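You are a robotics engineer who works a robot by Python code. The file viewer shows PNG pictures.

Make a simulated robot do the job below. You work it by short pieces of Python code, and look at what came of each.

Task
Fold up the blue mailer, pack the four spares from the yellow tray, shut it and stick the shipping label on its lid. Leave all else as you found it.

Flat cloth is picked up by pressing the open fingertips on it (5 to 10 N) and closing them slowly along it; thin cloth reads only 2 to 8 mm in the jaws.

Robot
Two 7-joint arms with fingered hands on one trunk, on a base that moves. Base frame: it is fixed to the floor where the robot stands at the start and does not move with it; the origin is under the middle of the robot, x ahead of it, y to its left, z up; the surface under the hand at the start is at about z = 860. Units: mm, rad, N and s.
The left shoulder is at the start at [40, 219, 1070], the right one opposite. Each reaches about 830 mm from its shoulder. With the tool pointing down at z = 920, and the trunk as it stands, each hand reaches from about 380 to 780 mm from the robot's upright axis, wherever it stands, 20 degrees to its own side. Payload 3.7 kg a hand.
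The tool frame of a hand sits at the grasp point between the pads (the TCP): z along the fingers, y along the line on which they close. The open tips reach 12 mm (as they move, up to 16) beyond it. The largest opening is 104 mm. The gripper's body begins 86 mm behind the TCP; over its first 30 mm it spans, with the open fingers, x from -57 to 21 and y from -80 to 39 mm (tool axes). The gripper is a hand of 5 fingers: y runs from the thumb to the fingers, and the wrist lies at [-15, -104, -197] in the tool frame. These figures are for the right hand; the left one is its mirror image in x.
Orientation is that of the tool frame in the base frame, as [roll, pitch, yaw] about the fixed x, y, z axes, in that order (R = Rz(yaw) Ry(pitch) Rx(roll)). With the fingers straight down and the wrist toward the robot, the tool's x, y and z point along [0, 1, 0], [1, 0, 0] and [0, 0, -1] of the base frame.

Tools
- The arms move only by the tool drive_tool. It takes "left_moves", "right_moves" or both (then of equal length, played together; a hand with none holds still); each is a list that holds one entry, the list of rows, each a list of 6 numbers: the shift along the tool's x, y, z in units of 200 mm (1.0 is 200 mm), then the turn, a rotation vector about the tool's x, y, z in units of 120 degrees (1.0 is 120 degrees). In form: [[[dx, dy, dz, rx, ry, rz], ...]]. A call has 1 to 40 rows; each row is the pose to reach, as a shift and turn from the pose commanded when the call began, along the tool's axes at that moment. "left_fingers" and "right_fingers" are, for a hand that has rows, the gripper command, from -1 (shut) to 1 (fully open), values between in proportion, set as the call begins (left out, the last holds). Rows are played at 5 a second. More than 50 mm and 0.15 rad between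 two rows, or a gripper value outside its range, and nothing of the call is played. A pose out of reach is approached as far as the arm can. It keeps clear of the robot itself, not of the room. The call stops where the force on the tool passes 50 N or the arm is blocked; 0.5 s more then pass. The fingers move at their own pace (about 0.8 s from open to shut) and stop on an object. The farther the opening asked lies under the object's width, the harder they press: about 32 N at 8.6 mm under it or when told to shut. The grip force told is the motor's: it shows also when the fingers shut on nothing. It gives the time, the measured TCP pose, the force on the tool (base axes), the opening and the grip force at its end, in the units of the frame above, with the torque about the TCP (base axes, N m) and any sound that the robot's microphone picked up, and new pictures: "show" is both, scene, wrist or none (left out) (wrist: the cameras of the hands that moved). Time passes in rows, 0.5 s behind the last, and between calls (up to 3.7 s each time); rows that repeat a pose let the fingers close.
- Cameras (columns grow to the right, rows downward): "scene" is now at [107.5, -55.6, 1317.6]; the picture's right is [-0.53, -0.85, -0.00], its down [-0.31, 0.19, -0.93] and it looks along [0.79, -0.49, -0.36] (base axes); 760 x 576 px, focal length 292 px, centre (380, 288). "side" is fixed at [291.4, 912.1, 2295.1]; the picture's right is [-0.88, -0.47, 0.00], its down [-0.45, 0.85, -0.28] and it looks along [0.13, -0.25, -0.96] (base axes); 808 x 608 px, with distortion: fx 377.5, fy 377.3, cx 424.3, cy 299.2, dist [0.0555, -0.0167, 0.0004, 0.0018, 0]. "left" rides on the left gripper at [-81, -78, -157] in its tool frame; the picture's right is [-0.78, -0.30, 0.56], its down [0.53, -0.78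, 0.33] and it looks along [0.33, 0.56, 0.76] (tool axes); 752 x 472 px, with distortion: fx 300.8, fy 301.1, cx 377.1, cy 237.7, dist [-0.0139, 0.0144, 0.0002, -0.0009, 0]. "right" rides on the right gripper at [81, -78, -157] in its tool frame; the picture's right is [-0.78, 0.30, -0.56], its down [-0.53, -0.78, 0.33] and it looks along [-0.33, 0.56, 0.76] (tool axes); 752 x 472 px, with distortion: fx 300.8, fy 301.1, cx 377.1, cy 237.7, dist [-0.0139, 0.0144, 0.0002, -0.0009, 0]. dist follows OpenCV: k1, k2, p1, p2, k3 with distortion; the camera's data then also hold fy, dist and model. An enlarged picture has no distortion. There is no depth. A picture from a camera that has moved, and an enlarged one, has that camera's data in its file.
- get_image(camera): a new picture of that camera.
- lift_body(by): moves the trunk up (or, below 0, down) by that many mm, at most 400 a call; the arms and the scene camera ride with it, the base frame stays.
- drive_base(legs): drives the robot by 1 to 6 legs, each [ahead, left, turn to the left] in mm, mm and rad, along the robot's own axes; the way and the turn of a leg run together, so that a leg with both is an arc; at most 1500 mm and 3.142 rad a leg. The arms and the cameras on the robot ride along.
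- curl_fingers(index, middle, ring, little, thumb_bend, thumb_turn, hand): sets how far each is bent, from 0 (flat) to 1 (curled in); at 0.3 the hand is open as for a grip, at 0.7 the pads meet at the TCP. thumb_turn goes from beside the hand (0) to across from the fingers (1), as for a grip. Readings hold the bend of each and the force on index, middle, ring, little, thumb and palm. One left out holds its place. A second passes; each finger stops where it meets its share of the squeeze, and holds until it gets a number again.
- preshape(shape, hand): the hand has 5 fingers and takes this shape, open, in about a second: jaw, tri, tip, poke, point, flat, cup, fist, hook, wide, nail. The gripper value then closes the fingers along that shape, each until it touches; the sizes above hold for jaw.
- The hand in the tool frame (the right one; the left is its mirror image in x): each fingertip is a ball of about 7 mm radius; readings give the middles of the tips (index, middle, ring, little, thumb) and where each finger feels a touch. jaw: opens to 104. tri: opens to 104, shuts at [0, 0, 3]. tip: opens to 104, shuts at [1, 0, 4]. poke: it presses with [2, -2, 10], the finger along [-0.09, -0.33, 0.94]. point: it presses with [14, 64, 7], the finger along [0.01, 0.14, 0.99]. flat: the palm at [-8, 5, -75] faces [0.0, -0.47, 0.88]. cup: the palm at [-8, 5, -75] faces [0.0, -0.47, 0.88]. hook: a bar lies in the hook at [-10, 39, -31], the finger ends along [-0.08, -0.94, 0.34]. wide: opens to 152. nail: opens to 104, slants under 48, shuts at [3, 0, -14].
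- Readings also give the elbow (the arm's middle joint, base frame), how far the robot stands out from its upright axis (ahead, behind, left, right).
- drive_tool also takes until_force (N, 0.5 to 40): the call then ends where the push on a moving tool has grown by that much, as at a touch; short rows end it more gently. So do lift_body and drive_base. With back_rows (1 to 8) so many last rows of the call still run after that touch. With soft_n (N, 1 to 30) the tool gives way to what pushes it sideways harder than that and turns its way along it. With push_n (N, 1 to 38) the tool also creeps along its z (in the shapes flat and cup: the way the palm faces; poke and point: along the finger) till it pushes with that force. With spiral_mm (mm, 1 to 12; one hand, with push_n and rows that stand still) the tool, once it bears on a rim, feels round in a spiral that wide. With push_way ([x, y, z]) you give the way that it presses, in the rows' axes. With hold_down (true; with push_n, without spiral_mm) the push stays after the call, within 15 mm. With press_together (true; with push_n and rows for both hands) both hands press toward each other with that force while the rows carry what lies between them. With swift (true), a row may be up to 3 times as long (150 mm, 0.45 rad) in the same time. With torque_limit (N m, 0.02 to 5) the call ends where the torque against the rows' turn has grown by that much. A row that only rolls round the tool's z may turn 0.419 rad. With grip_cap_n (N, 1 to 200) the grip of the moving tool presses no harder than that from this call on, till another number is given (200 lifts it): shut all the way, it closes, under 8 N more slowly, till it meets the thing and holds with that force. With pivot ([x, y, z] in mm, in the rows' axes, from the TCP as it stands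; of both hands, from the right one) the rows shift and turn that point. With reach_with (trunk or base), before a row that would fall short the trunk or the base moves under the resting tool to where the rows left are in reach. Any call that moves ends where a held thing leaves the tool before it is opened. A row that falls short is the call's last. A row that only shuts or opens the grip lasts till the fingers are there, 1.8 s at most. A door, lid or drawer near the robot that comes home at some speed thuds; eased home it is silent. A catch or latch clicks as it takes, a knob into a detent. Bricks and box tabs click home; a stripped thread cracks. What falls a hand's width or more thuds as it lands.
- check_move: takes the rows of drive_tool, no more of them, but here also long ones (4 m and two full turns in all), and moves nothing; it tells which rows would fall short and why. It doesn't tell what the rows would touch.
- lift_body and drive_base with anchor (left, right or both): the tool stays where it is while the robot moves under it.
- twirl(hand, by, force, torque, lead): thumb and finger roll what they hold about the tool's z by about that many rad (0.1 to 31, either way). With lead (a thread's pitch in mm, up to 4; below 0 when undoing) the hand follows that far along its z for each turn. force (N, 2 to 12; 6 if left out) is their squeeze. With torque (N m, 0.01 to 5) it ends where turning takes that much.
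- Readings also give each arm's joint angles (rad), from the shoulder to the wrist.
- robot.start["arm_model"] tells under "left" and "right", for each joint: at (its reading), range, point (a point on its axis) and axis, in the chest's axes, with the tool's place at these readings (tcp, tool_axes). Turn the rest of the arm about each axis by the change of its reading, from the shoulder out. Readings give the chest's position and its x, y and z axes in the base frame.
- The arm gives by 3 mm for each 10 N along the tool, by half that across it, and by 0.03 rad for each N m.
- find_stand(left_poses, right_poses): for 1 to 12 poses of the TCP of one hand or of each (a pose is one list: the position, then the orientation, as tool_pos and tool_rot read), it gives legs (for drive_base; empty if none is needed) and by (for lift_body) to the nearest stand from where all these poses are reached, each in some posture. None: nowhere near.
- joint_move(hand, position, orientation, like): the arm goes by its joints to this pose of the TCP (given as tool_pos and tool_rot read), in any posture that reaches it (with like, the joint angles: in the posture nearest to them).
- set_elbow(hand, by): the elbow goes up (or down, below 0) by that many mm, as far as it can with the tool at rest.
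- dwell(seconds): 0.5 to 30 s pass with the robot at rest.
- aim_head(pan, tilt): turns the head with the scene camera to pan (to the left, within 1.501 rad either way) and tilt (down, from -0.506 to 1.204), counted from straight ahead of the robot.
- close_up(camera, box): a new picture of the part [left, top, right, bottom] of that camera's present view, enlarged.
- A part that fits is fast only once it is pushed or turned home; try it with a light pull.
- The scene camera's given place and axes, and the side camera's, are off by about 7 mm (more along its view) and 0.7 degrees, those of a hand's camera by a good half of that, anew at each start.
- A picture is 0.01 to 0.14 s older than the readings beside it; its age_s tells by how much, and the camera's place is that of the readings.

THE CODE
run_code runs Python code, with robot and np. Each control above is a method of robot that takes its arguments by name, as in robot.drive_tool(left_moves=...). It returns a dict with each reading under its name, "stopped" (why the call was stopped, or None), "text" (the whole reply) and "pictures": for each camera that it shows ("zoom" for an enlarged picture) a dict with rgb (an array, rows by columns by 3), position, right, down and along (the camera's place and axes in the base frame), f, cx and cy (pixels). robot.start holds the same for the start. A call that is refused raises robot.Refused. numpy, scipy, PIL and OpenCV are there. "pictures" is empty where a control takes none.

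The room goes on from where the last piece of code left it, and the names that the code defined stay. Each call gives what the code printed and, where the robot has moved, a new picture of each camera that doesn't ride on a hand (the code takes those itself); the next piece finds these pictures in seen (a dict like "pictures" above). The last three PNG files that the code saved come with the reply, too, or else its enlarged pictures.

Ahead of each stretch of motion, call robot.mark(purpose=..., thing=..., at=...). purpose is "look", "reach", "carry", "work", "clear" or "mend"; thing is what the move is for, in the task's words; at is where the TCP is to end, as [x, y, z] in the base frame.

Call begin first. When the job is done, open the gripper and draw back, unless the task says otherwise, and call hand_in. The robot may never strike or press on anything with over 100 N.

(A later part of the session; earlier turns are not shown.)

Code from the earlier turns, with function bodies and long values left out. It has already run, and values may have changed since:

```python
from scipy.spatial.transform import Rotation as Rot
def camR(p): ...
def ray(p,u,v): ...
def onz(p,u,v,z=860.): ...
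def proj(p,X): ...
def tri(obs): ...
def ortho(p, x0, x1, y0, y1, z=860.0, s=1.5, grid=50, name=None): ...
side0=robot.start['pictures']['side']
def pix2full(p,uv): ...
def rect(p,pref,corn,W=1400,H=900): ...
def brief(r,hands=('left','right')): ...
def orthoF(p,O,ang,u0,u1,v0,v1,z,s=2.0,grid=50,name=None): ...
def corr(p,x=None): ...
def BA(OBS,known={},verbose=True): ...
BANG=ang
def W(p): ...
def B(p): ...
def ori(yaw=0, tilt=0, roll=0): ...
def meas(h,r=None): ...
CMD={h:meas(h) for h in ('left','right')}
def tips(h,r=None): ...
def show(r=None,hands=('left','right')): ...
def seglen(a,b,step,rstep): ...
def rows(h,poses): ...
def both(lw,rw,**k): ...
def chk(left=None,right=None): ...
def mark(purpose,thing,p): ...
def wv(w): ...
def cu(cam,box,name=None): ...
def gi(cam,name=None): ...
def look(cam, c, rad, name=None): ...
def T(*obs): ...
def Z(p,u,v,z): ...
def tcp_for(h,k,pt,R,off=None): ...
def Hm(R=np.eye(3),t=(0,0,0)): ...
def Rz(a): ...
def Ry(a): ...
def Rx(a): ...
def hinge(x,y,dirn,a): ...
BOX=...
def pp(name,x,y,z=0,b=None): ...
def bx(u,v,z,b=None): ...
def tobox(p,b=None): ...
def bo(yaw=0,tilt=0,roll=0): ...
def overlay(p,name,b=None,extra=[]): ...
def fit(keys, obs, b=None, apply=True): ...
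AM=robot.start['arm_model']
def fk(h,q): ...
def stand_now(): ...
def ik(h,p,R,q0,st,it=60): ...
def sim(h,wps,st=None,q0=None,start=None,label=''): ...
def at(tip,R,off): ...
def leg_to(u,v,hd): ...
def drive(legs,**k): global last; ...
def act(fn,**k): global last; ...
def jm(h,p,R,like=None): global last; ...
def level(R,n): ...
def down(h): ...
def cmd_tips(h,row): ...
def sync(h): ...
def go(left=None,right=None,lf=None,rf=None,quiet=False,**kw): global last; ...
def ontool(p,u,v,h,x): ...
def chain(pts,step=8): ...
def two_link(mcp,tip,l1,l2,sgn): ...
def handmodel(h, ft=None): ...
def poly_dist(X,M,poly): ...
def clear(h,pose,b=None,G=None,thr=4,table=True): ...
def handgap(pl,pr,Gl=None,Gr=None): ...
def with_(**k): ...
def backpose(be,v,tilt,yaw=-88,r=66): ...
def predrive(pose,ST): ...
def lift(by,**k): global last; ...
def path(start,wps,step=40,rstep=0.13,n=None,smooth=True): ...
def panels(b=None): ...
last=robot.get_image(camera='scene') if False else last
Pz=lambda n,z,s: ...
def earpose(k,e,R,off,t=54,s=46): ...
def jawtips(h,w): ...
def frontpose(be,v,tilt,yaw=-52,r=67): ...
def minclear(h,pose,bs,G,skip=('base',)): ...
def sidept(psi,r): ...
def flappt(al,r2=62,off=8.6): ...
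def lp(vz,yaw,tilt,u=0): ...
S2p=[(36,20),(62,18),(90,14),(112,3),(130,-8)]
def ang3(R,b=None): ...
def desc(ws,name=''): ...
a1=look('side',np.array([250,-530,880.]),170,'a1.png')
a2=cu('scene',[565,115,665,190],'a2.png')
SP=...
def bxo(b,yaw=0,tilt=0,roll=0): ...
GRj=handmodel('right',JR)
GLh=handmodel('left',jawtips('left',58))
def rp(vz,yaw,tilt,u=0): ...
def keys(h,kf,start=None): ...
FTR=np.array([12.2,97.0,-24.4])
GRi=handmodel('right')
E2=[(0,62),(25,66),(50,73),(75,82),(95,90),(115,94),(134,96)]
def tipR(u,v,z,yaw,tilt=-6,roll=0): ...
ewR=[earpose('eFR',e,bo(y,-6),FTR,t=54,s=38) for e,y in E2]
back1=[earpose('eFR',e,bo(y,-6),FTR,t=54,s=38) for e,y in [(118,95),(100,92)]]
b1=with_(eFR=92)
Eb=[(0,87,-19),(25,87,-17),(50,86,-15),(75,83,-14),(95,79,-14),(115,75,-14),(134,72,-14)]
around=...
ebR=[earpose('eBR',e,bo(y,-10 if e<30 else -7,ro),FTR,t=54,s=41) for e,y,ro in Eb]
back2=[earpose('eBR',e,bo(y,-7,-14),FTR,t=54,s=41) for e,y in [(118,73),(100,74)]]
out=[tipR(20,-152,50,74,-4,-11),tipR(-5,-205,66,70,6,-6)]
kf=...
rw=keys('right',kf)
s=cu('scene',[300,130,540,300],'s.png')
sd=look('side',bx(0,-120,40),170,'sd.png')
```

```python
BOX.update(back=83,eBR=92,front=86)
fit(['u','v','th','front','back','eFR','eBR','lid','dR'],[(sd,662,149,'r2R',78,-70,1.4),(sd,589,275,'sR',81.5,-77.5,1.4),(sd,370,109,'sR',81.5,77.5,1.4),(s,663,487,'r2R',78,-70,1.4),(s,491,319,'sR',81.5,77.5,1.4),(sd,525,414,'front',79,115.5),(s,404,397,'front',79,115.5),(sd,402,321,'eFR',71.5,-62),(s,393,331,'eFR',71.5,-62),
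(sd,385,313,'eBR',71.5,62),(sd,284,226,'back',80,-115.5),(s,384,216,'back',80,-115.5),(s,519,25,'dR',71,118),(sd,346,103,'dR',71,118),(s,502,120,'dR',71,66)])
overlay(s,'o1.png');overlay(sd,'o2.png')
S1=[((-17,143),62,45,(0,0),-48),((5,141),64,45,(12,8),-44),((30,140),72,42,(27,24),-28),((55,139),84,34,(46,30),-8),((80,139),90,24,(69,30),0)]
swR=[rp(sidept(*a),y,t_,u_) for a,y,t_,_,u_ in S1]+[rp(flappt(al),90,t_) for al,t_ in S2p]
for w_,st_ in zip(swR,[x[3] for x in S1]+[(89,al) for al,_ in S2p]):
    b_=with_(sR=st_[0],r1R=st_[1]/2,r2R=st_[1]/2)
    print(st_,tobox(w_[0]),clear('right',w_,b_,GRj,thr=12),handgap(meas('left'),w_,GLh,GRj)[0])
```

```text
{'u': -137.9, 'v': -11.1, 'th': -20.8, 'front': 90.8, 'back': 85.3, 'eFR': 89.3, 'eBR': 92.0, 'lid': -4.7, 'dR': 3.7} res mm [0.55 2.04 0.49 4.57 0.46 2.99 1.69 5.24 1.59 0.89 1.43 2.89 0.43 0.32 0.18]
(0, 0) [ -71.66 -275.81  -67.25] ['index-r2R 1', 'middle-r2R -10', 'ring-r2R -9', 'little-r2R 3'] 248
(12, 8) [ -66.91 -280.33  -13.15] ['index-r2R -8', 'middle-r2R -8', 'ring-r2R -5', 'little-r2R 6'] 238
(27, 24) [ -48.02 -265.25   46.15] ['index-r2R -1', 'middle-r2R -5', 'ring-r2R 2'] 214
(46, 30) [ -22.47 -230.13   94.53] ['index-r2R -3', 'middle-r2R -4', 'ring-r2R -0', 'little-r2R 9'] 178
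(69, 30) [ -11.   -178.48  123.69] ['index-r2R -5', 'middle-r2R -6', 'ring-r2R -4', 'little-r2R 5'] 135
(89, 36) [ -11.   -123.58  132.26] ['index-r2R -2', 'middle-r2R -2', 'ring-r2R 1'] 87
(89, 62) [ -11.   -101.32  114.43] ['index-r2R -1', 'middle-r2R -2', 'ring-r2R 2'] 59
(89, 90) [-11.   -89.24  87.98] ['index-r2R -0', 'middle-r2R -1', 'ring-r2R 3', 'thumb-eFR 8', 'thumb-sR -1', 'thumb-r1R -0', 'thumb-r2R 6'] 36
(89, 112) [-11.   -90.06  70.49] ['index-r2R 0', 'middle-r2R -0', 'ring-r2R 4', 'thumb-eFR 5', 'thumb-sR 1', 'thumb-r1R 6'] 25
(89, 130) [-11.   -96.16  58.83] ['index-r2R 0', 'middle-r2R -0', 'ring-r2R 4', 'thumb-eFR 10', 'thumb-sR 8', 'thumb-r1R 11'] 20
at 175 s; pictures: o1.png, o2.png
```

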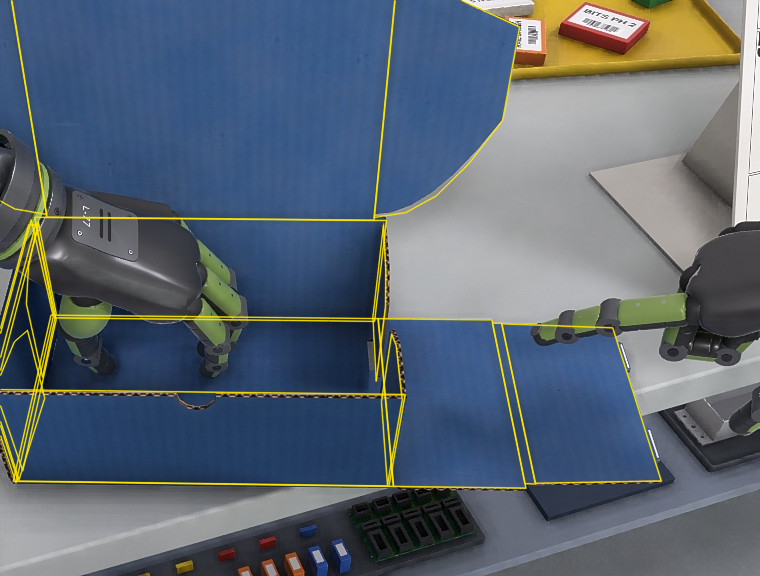

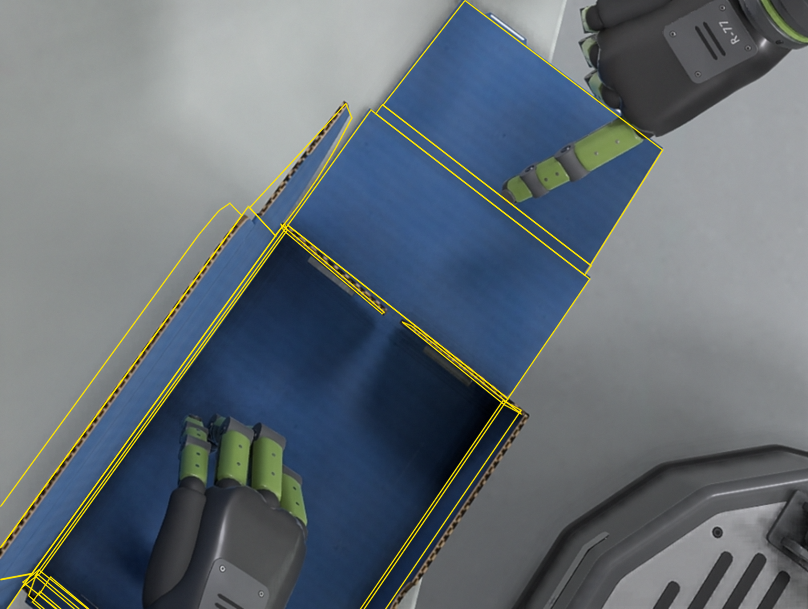

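```python
BOX.update(u=-138.3,v=-11.6,th=-21.2,front=88,back=84,lid=0.5,eFR=90,eBR=91)
ap=[(bx(-40,-335,24),bo(68,18)),(bx(-66,-352,-25),bo(64,35)),(bx(-75,-322,-76),bo(62,45)),(bx(-72,-278,-80),bo(62,45))]
swR=[rp(sidept(*a),y,t_,u_) for a,y,t_,_,u_ in S1[1:]]+[rp(flappt(al),90,t_) for al,t_ in S2p[:-1]]+[rp(flappt(128,58),90,-7)]
kf=[(3,ap[0]),(6,ap[1]),(9,ap[2]),(11,ap[3]),(14,swR[0]),(17,swR[1]),(20,swR[2]),(23,swR[3]),(26,swR[4]),(28,swR[5]),(30,swR[6]),(33,swR[7]),(36,swR[8])]
rw=keys('right',kf)
for i,w_ in enumerate(rw[:14]): print(i+1,tobox(w_[0]),clear('right',w_,BOX,GRj,thr=14))
chk(None,rw)
```

```text
1 [ -28.74 -313.58   31.77] []
2 [ -33.48 -326.06   28.58] []
3 [ -40. -335.   24.] []
4 [ -50.11 -342.38   12.75] []
5 [ -60.94 -349.08   -6.02] []
6 [ -66. -352.  -25.] []
7 [ -67.54 -347.25  -44.87] []
8 [ -71.08 -335.83  -64.97] []
9 [ -75. -322.  -76.] []
10 [ -74.95 -296.82  -78.85] ['index-r2R 13', 'middle-r2R 5', 'ring-r2R 14']
11 [ -72. -278.  -80.] ['index-r2R 10', 'middle-r2R -1', 'ring-r2R 4', 'little-r2R 13']
12 [ -70.14 -278.4   -67.32] ['index-r2R -0', 'middle-r2R -10', 'ring-r2R -8', 'little-r2R 5']
13 [ -68.65 -279.89  -39.79] ['index-r2R -7', 'middle-r2R -9', 'ring-r2R -7', 'little-r2R -7']
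14 [ -66.91 -280.33  -13.15] ['index-r2R 4', 'middle-r2R 4', 'ring-r2R 7']
every row is in reach
right fingertips at the last pose, as now bent (base frame): [[146.0, 1015.0, 938.0], [152.0, 914.0, 984.0], [167.0, 910.0, 989.0], [178.0, 909.0, 993.0], [136.0, 878.0, 927.0]]
at 175 s; pictures: scene, side
```

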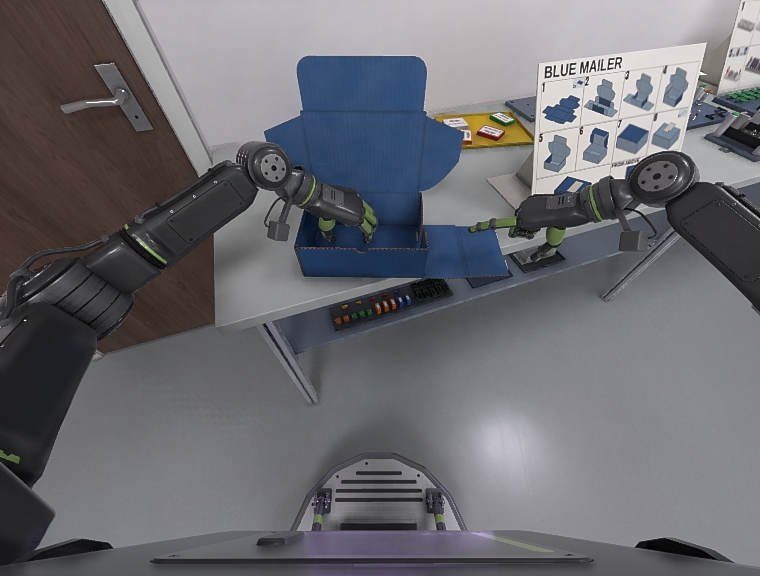

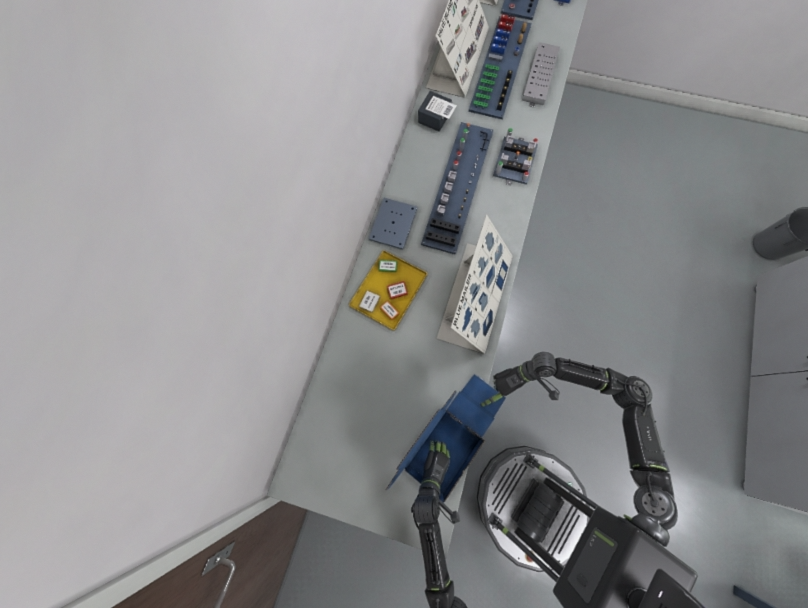

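```python
mark('work','raise the right side wall and roll it over the ears',rw[-1][0])
go(right=rw,rf=wv(62))
print(last['left_finger forces'],last['right_fingertips'])
s=cu('scene',[300,130,540,300],'s.png'); sd=look('side',bx(0,-90,40),150,'sd.png'); l=gi('left','l.png')
```

```text
t 182.5 stopped: None chest z 1125.7 []
  right p [-184.07  -99.6   924.6 ] err [-0.41 -0.11 -0.94] 0.2 F [ 0.61 -0.03  1.9 ] w 57.8 elbow [-468.38 -272.95 1068.7 ] ff [0.3, 1.2, 0.0, 0.0, 0.0, 0.0]
     q [1.339, 0.422, -1.126, 1.26, 1.62, -1.45, -0.771]
  TEXT: right joints allow a turn about the tool's z of: [3.665, -1.047]
[7.2, 0.0, 0.0, 0.0, 10.5, 0.0] [[6.1, 36.6, 4.5], [-10.5, 37.1, 2.8], [-26.6, 37.5, -0.2], [-42.9, 41.4, -11.5], [0.6, -36.4, 2.9]]
at 182 s; pictures: scene, side, s.png, sd.png, l.png
```

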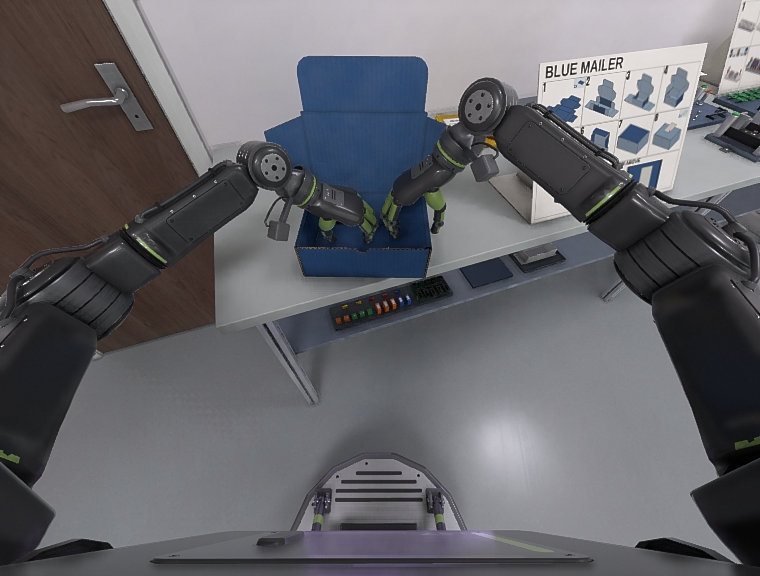

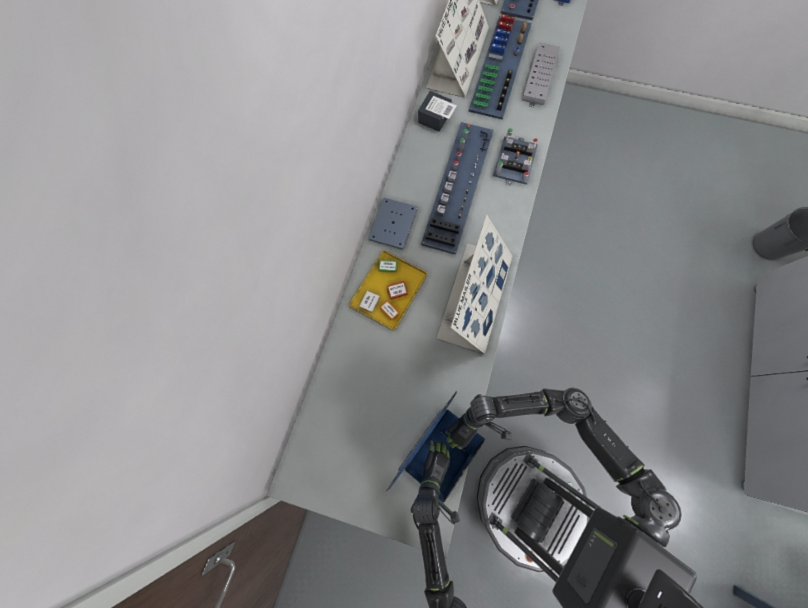

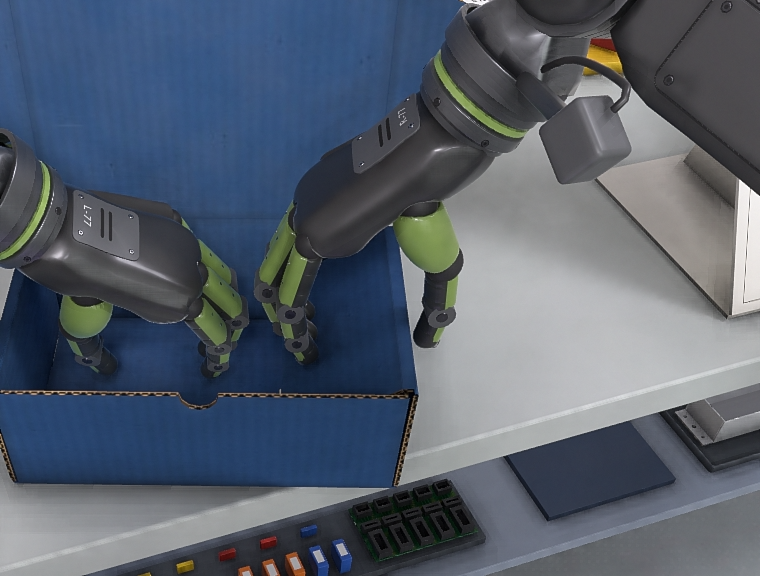

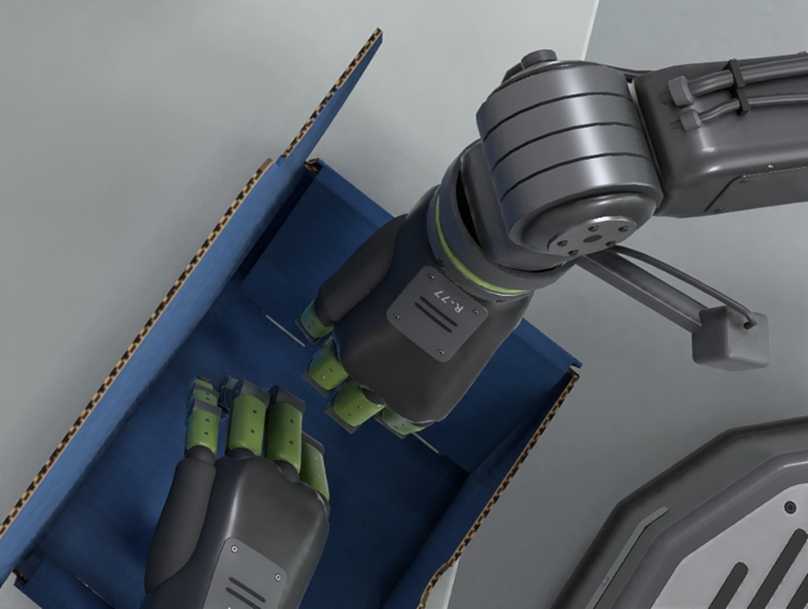

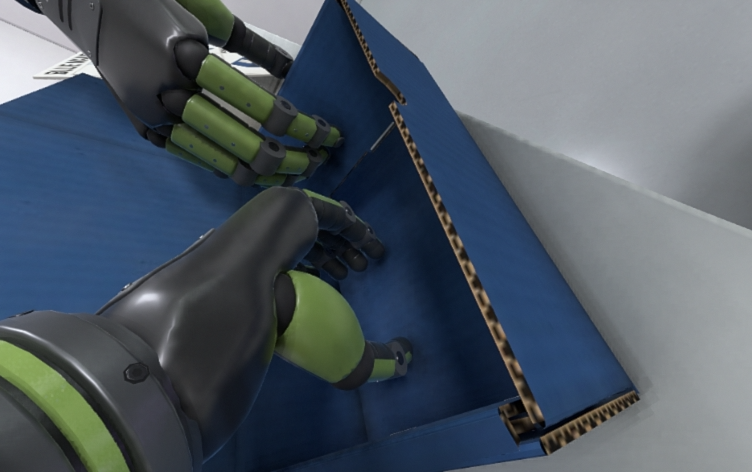

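```python
mark('work','press the right flap home, tabs into the slots',bx(-11,-115,26))
go(right=keys('right',[(4,(bx(-11,-107,38),bo(90,-2)))]),rf=wv(38),grip_cap_n=6)
print(last['right_fingertips'])
go(right=keys('right',[(3,(bx(-11,-115,26),bo(90,0))),(5,(bx(-11,-115,26),bo(90,0)))]),rf=-1,grip_cap_n=32)
print(last['text'][:300]);print(last['right_fingertips'],last['left_finger forces'])
s=cu('scene',[300,130,540,300],'s.png'); sd=look('side',bx(0,-90,40),150,'sd.png'); l=cu('left',[280,40,480,200],'l.png')
```

```text
t 183.8 stopped: None chest z 1125.7 []
  right p [-186.57 -106.63  901.8 ] err [0.94 0.54 1.04] 0.4 F [0.27 1.27 2.1 ] w 36.5 elbow [-480.57 -284.8  1044.4 ] ff [2.1, 0.0, 0.0, 0.1, 0.0, 0.0]
     q [1.253, 0.468, -1.086, 1.267, 1.653, -1.386, -0.848]
  TEXT: right joints allow a turn about the tool's z of: [3.84, -1.047]
[[5.9, 23.2, 4.6], [-10.4, 26.9, 3.6], [-27.5, 24.0, -0.2], [-42.7, 23.9, -12.0], [-0.2, -23.2, 3.2]]
t 185.3 stopped: None chest z 1125.7 []
  right p [-189.55 -113.57  890.3 ] err [0.17 1.12 0.8 ] 0.4 F [-0.33  0.89  2.7 ] w 25.2 elbow [-491.   -287.73 1034.8 ] ff [2.1, 1.4, 2.2, 0.0, 3.9, 0.0]
     q [1.213, 0.496, -1.066, 1.279, 1.662, -1.356, -0.892]
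  TEXT: right joints allow a turn about the tool's z of: [3.84, -1.047]
clock: 185.3
left_tool_pos: [190.8, 1044.8, 876.1]
left_tool_rot: [3.109, -0.271, -0.075]
left_contact_force: [-0.8, -0.3, 16.5]
left_mean force: [-1.21, -1.09, 17.43]
left_still pressing with: 18
left_ft_torque: [0.18, -0.01, 0.06]
left_gripper_width: 55.5
left_gripper_force: 0.9
left_shape: jaw
le
[[5.7, 25.8, 4.7], [-9.7, 25.6, 4.7], [-27.0, 24.8, 1.0], [-43.1, 21.9, -12.3], [0.7, -13.4, 3.4]] [6.8, 0.0, 0.0, 0.0, 11.4, 0.0]
at 186 s; pictures: scene, side, s.png, sd.png, l.png
```

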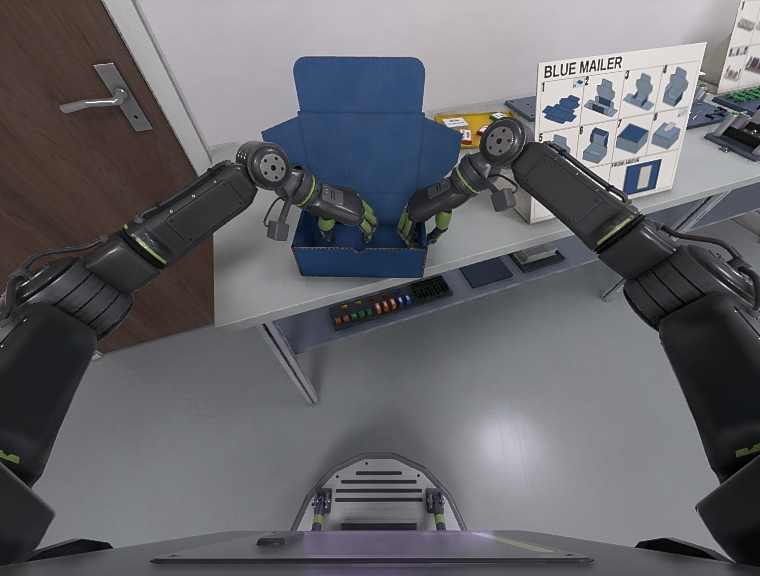

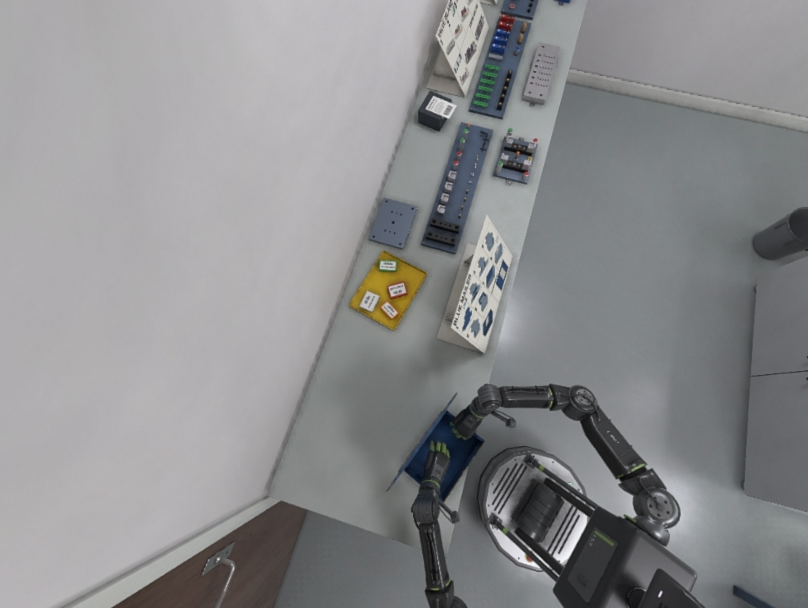

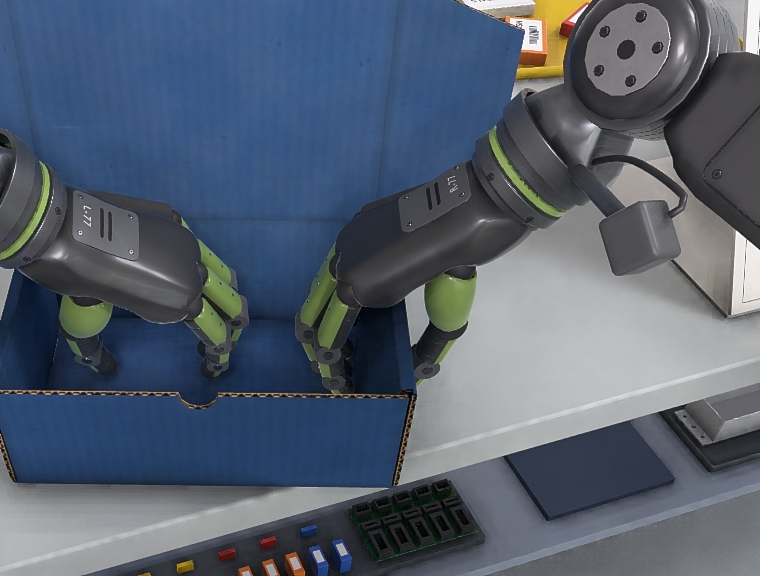

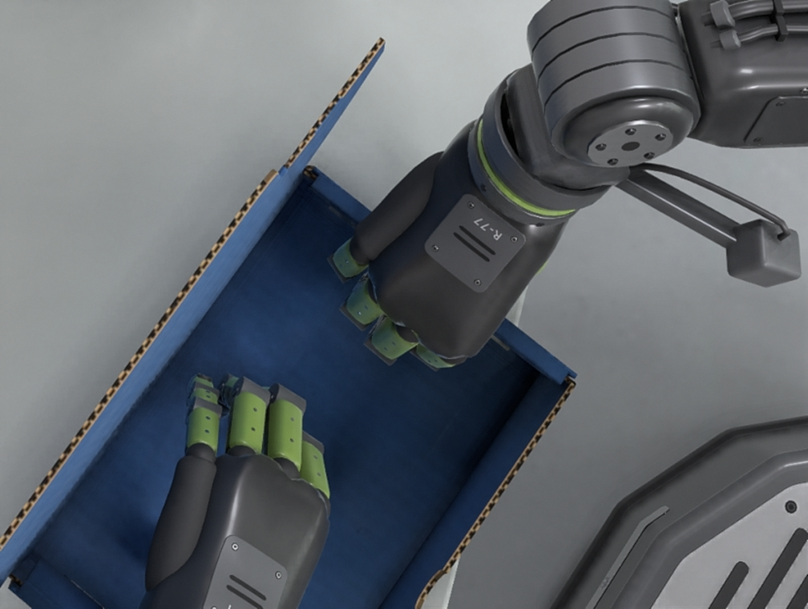

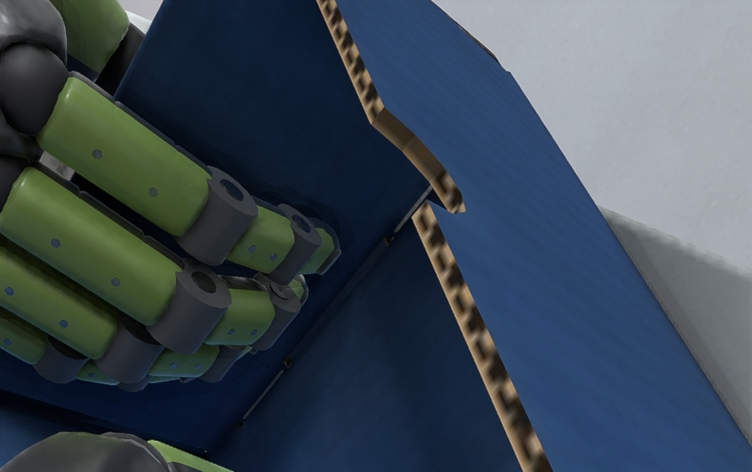

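```python
print(last['right_gripper_force'],[l_ for l_ in last['text'].split('\n') if not l_.startswith(('left_','right_'))])
go(right=[CMD['right']]*4,rf=-1,grip_cap_n=33)
print(last['right_gripper_force'],[l_ for l_ in last['text'].split('\n') if not l_.startswith(('left_','right_'))]);print(last['right_fingertips'],last['left_finger forces'])
l=cu('left',[280,40,480,200],'l.png')
```

```text
32.3 ['clock: 185.3', "right joints allow a turn about the tool's z of: [3.84, -1.047]", 'trunk travel left (down, up): [-363.0, 108.0]', 'robot x, y, heading: [-380.2, 1062.9, -0.133]', 'stands out: [620.0, 367.0, 437.0, 434.0]', 'chest position: [-383.0, 1060.2, 1125.7]', 'chest axes: [[0.9909, -0.1346, -0.0001], [0.1346, 0.9909, 0.0002], [0.0001, -0.0002, 1.0]]', 'head pan, tilt: [0.0, 0.922]']
t 186.8 stopped: None chest z 1126.1 []
  right p [-190.36 -118.41  887.3 ] err [-0.43 -3.22 -1.84] 0.4 F [-1.79 -4.63 -0.3 ] w 17.2 elbow [-494.5  -288.83 1033.8 ] ff [11.3, 4.8, 2.3, 0.0, 23.8, 0.0]
     q [1.211, 0.503, -1.068, 1.279, 1.662, -1.36, -0.89]
  TEXT: right joints allow a turn about the tool's z of: [3.84, -1.047]
32.1 ['clock: 186.8', "right joints allow a turn about the tool's z of: [3.84, -1.047]", 'trunk travel left (down, up): [-363.0, 108.0]', 'robot x, y, heading: [-380.2, 1062.9, -0.133]', 'stands out: [620.0, 366.0, 436.0, 437.0]', 'chest position: [-383.3, 1059.6, 1126.1]', 'chest axes: [[0.9909, -0.1345, -0.0007], [0.1345, 0.9909, 0.0013], [0.0006, -0.0014, 1.0]]', 'head pan, tilt: [0.0, 0.922]']
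[[5.6, 16.1, 2.1], [-10.0, 16.9, 2.4], [-27.1, 17.3, -1.4], [-42.6, 18.7, -11.5], [1.3, -2.0, 0.1]] [8.0, 0.0, 0.0, 0.0, 9.9, 0.0]
at 187 s; pictures: scene, side, l.png
```

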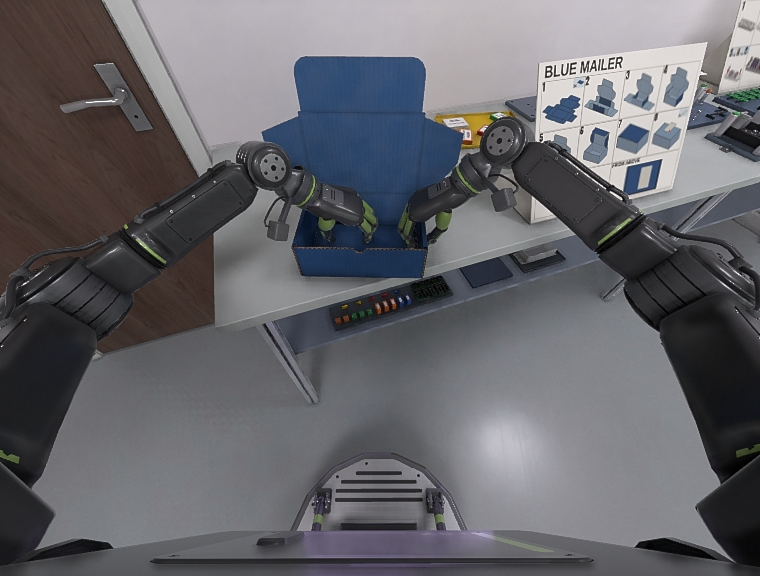

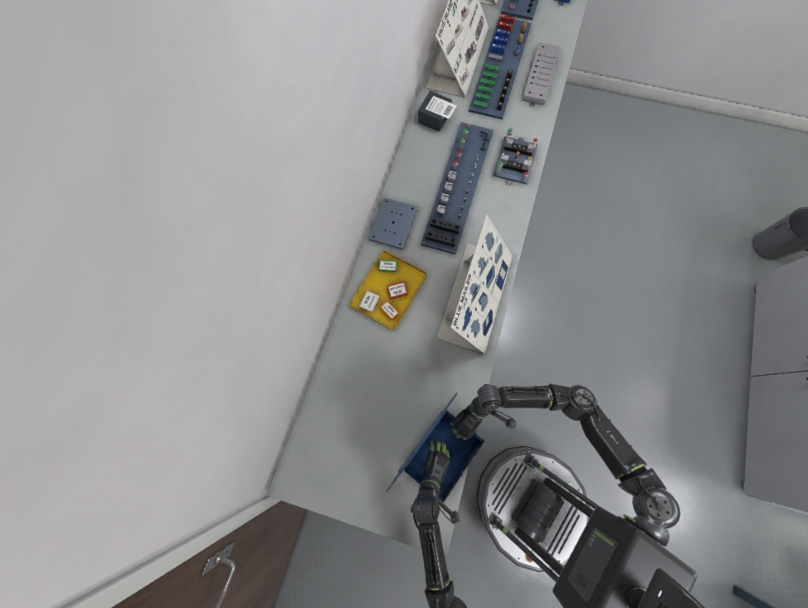

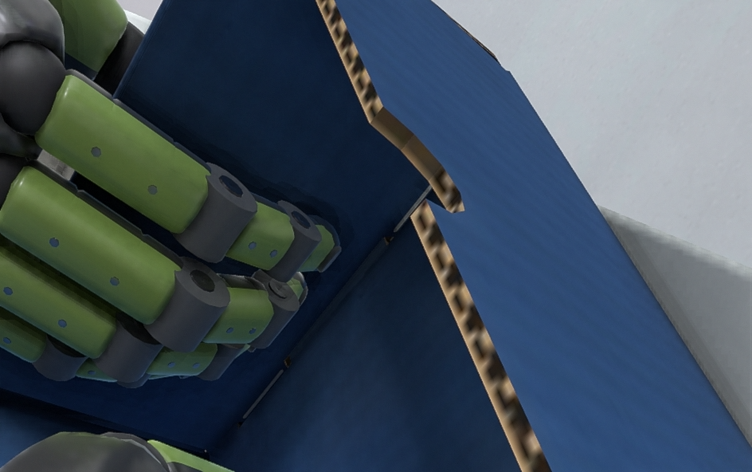

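```python
sd=look('side',bx(-20,-110,20),70,'sd.png'); l=cu('left',[330,90,410,165],'l.png'); r=gi('right','r.png')
print(tobox(meas('right')[0]),[tobox(t_) for t_ in tips('right')])
print(last['right_touch'])
```

```text
[  -9.91 -118.4    24.5 ] [array([ -15.49, -102.31,   22.28]), array([   0.11, -101.53,   22.02]), array([  17.2 , -101.13,   25.87]), array([ 32.67, -99.68,  36.  ]), array([ -11.22, -120.4 ,   24.41])]
[[6.0, 11.9, 2.5], [-10.7, 11.5, 2.0], [-27.4, 12.0, -1.0], None, [1.5, 3.5, 0.2]]
at 187 s; pictures: sd.png, l.png, r.png
```

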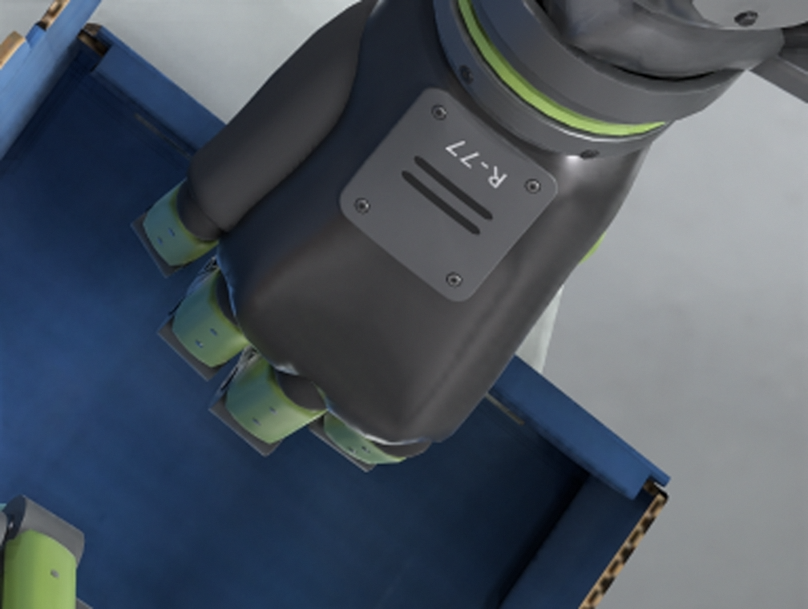

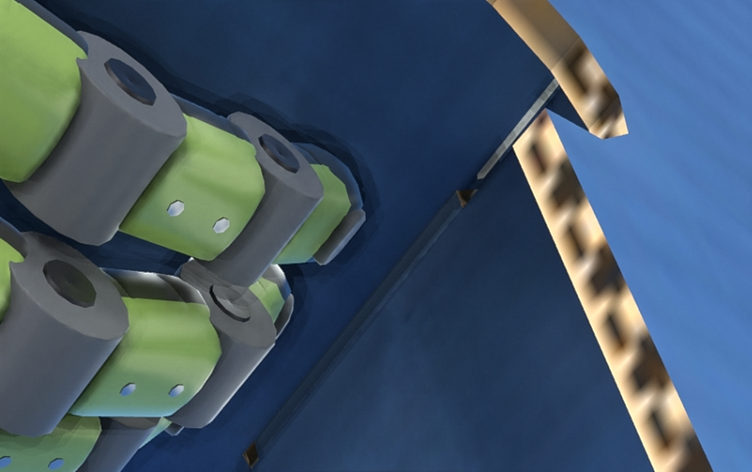

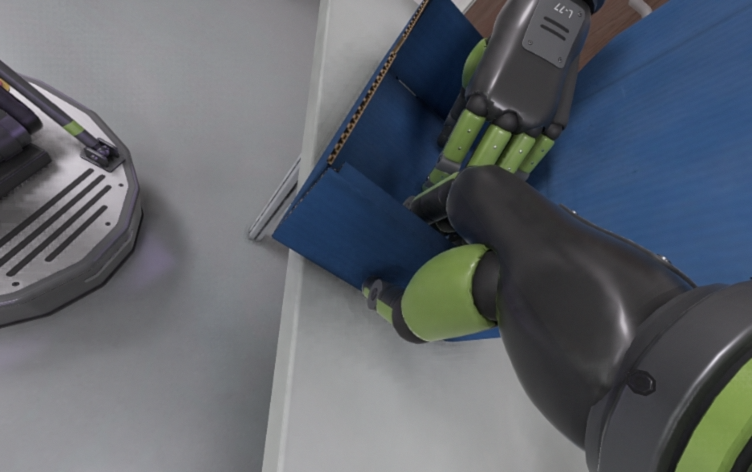

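```python
BOX.update(sR=90,r1R=90,r2R=90)
c=SP['red']; P=np.array([T((a1,*c[i][0]),(a2,*c[(i+1)%4][1]))[0] for i in range(4)]);print(P)
P=np.array([Z(a1,*c[i][0],875) for i in range(4)]);e1_=(P[1]-P[0]+P[2]-P[3])/2;print(P.mean(0),np.linalg.norm(e1_),np.degrees(np.arctan2(e1_[1],e1_[0])),np.linalg.norm((P[3]-P[0]+P[2]-P[1])/2))
PICK={'white':((296,-459),-7),'orange':((207,-445),-29),'red':((209,-536),-62),'green':((273,-621),-77)}
def Wpose(p,R):
    return list(map(float,W(np.array(p,float))))+list(map(float,Rot.from_matrix(Rz(BANG)[:3,:3]@R).as_euler('xyz')))
print(BANG, Wpose(*meas('left')), last['left_tool_pos'],last['left_tool_rot'])
ps=[Wpose([*xy,876],ori(y)) for xy,y in PICK.values()]
r_=robot.find_stand(left_poses=ps); print(r_['text'][:600])
r_=robot.find_stand(left_poses=ps+[Wpose([80,70,880],ori(0)),Wpose([80,-10,880],ori(0))]); print(r_['text'][:600])
print(AM['left'] if 'left' in AM else AM.keys())
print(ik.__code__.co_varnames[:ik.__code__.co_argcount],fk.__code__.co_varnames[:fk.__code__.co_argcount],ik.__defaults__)
```

```text
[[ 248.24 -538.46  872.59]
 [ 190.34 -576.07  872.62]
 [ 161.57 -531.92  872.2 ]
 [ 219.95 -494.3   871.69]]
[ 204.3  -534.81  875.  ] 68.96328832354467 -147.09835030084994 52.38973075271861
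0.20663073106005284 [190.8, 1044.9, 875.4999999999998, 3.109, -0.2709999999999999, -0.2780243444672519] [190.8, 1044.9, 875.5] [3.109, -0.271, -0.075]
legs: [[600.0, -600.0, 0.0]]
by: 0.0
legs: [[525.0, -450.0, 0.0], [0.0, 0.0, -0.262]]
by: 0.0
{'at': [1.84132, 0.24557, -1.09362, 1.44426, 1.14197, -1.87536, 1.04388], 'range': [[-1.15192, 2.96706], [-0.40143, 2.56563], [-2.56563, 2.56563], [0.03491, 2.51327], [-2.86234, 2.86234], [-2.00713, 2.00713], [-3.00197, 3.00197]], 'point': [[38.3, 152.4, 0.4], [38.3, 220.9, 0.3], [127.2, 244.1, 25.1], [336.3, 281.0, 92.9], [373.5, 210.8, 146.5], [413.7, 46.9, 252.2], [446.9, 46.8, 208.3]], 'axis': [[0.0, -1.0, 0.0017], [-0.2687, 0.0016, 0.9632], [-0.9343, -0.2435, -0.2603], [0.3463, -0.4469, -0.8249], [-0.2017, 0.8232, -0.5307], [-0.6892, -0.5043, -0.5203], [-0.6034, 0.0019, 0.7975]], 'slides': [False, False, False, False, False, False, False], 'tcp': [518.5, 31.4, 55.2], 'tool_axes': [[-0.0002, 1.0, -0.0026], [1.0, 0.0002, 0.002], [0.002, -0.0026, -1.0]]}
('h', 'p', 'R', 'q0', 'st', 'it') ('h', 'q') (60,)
at 187 s; pictures: scene, side
```

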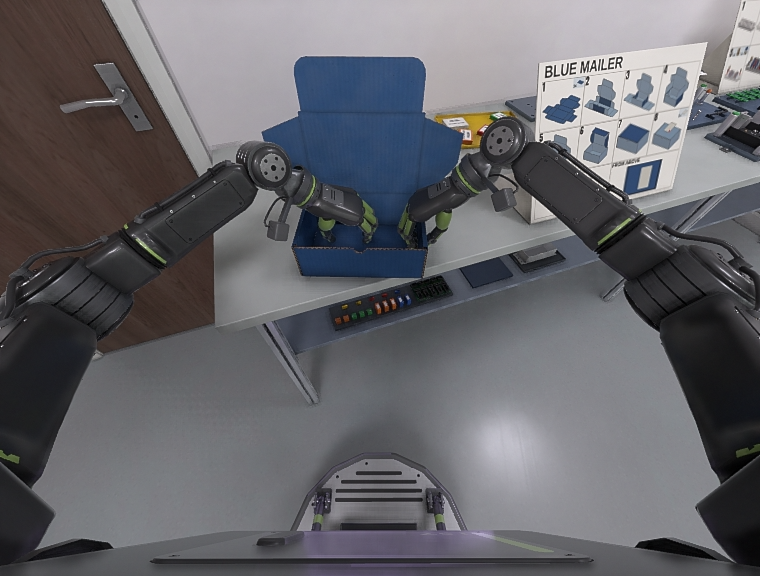

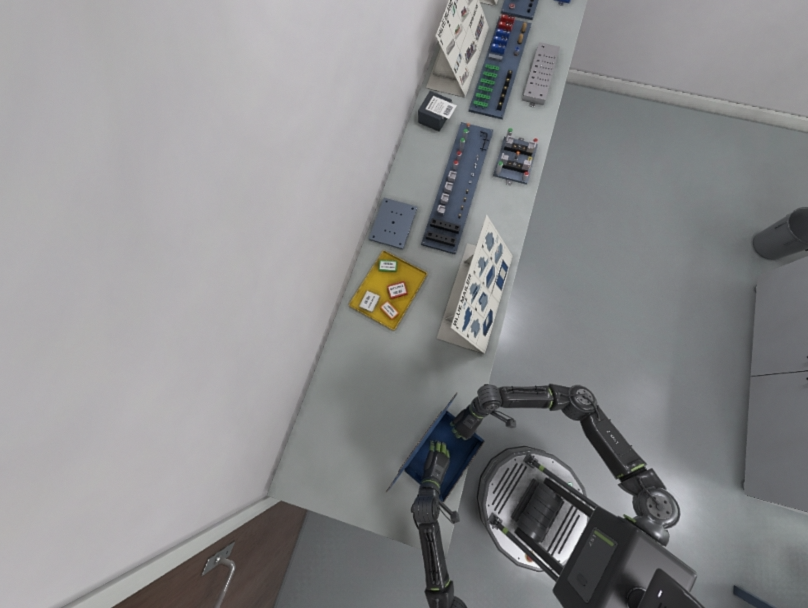

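```python
def Wpose(p,R):
    return list(map(float,W(np.array(p,float))))+list(map(float,Rot.from_matrix(Rz(np.degrees(BANG))[:3,:3]@R).as_euler('xyz')))
z=cu('side',[470,400,770,608],'z.png')
print(type(side0), [k for k in robot.start.keys()])
from PIL import Image
Image.fromarray(robot.start['pictures']['side']['rgb']).save('s0.png')
```

```text
<class 'dict'> ['stopped', 'text', 'clock', 'left_tool_pos', 'left_tool_rot', 'left_contact_force', 'left_ft_torque', 'left_gripper_width', 'left_gripper_force', 'left_shape', 'left_bend', 'left_finger forces', 'left_fingertips', 'left_joint angles', 'left_elbow', 'right_tool_pos', 'right_tool_rot', 'right_contact_force', 'right_ft_torque', 'right_gripper_width', 'right_gripper_force', 'right_shape', 'right_bend', 'right_finger forces', 'right_fingertips', 'right_joint angles', 'right_elbow', 'trunk travel left (down, up)', 'robot x, y, heading', 'stands out', 'chest position', 'chest axes', 'head pan, tilt', 'pictures', 'arm_model']
at 187 s; pictures: z.png, s0.png
```

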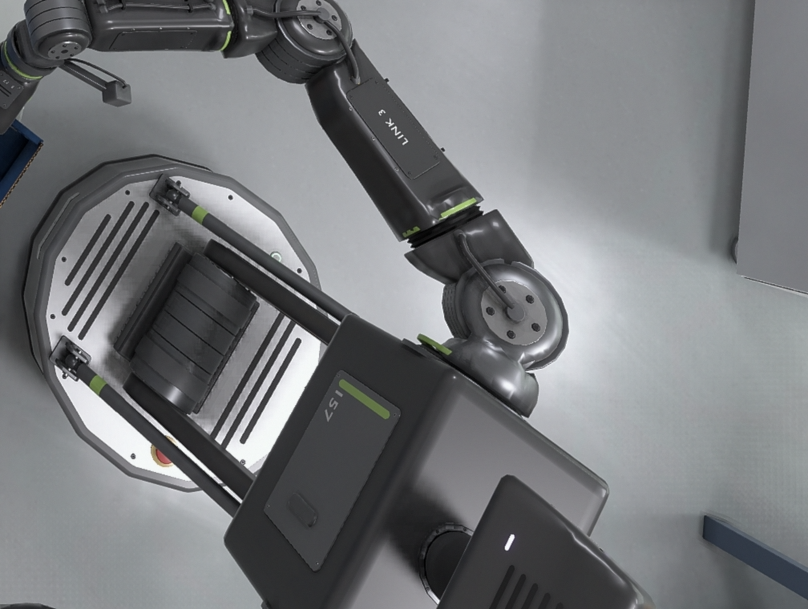

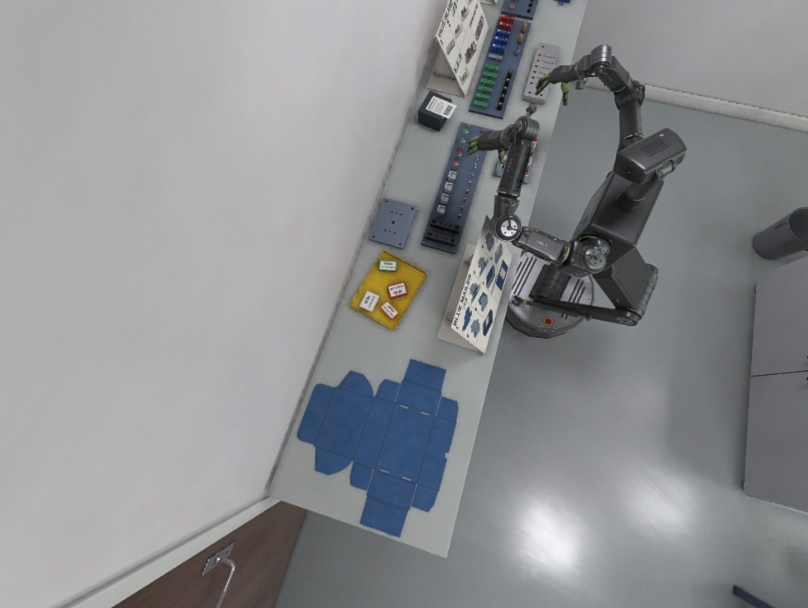

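```python
for uv_,z_ in [((446,363),1195),((349,314),880),((225,543),880),((349,314),830),((225,543),830),((608,487),1195)]:
    p_=Z(z,*uv_,z_);st=stand_now();print(uv_,z_,Rz(st[2])[:3,:3].T@(p_-[st[0],st[1],0]))
q0=np.array(last['left_joint angles'])
o=ik('left',*CMD['left'],q0,stand_now());print(o)
o=fk('left',q0);print(type(o),len(o),[np.shape(x) for x in o])
import io,contextlib
def simq(h,wps,st,q0=None,start=None):
    with contextlib.redirect_stdout(io.StringIO()) as f_: q=sim(h,wps,st=st,q0=q0,start=start)
    return q,f_.getvalue()
CARD=np.array([[-191,-390,861],[-41,-393,1125],[-53,-810,1125],[-202,-807,861]],float)
cs=np.array([CARD[0]+(CARD[1]-CARD[0])*a+(CARD[3]-CARD[0])*b for a in np.linspace(0,1,16) for b in np.linspace(0,1,22)])
def armpts(h,q,st):
    o=fk(h,q); return o
print(o)
```

```text
(446, 363) 1195 [  98.55 -144.75 1195.  ]
(349, 314) 880 [  51.74 -146.62  880.  ]
(225, 543) 880 [ 50.   147.03 880.  ]
(349, 314) 830 [  29.52 -149.62  830.  ]
(225, 543) 830 [ 27.73 154.32 830.  ]
(608, 487) 1195 [ -66.65 -141.51 1195.  ]
(array([ 1.15,  0.5 , -1.12,  1.38,  1.48, -1.08, -0.89]), np.float64(0.18454268397571652), np.float64(0.015499095851685124), array([[-578.02,  282.84, 1126.5 ],
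       [-555.19,  347.42, 1126.4 ],
       [-468.05,  364.75, 1092.28],
       [-259.33,  386.5 , 1017.16],
       [-201.12,  310.68, 1024.01],
       [-113.35,  134.71, 1055.36],
       [-112.28,   98.67, 1013.77]]))
<class 'tuple'> 4 [(3,), (3, 3), (7, 3), (7, 3)]
(array([ 568.94,   63.19, -248.84]), array([[ 0.96,  0.05,  0.27],
       [ 0.06, -1.  , -0.02],
       [ 0.27,  0.03, -0.96]]), array([[  38.3 ,  152.4 ,    0.4 ],
       [  38.31,  220.9 ,    0.3 ],
       [ 114.6 ,  267.4 ,  -32.47],
       [ 304.11,  360.32, -104.12],
       [ 384.14,  308.44,  -94.74],
       [ 524.89,  172.3 ,  -58.61],
       [ 538.39,  138.33,  -99.76]]), array([[ 0.  , -1.  ,  0.  ],
       [ 0.39,  0.  ,  0.92],
       [-0.8 , -0.49,  0.34],
       [-0.15, -0.39, -0.91],
       [-0.71,  0.68, -0.18],
       [-0.7 , -0.65,  0.3 ],
       [-0.25,  0.62,  0.75]]))
at 187 s; pictures: none, as the robot has not moved
```

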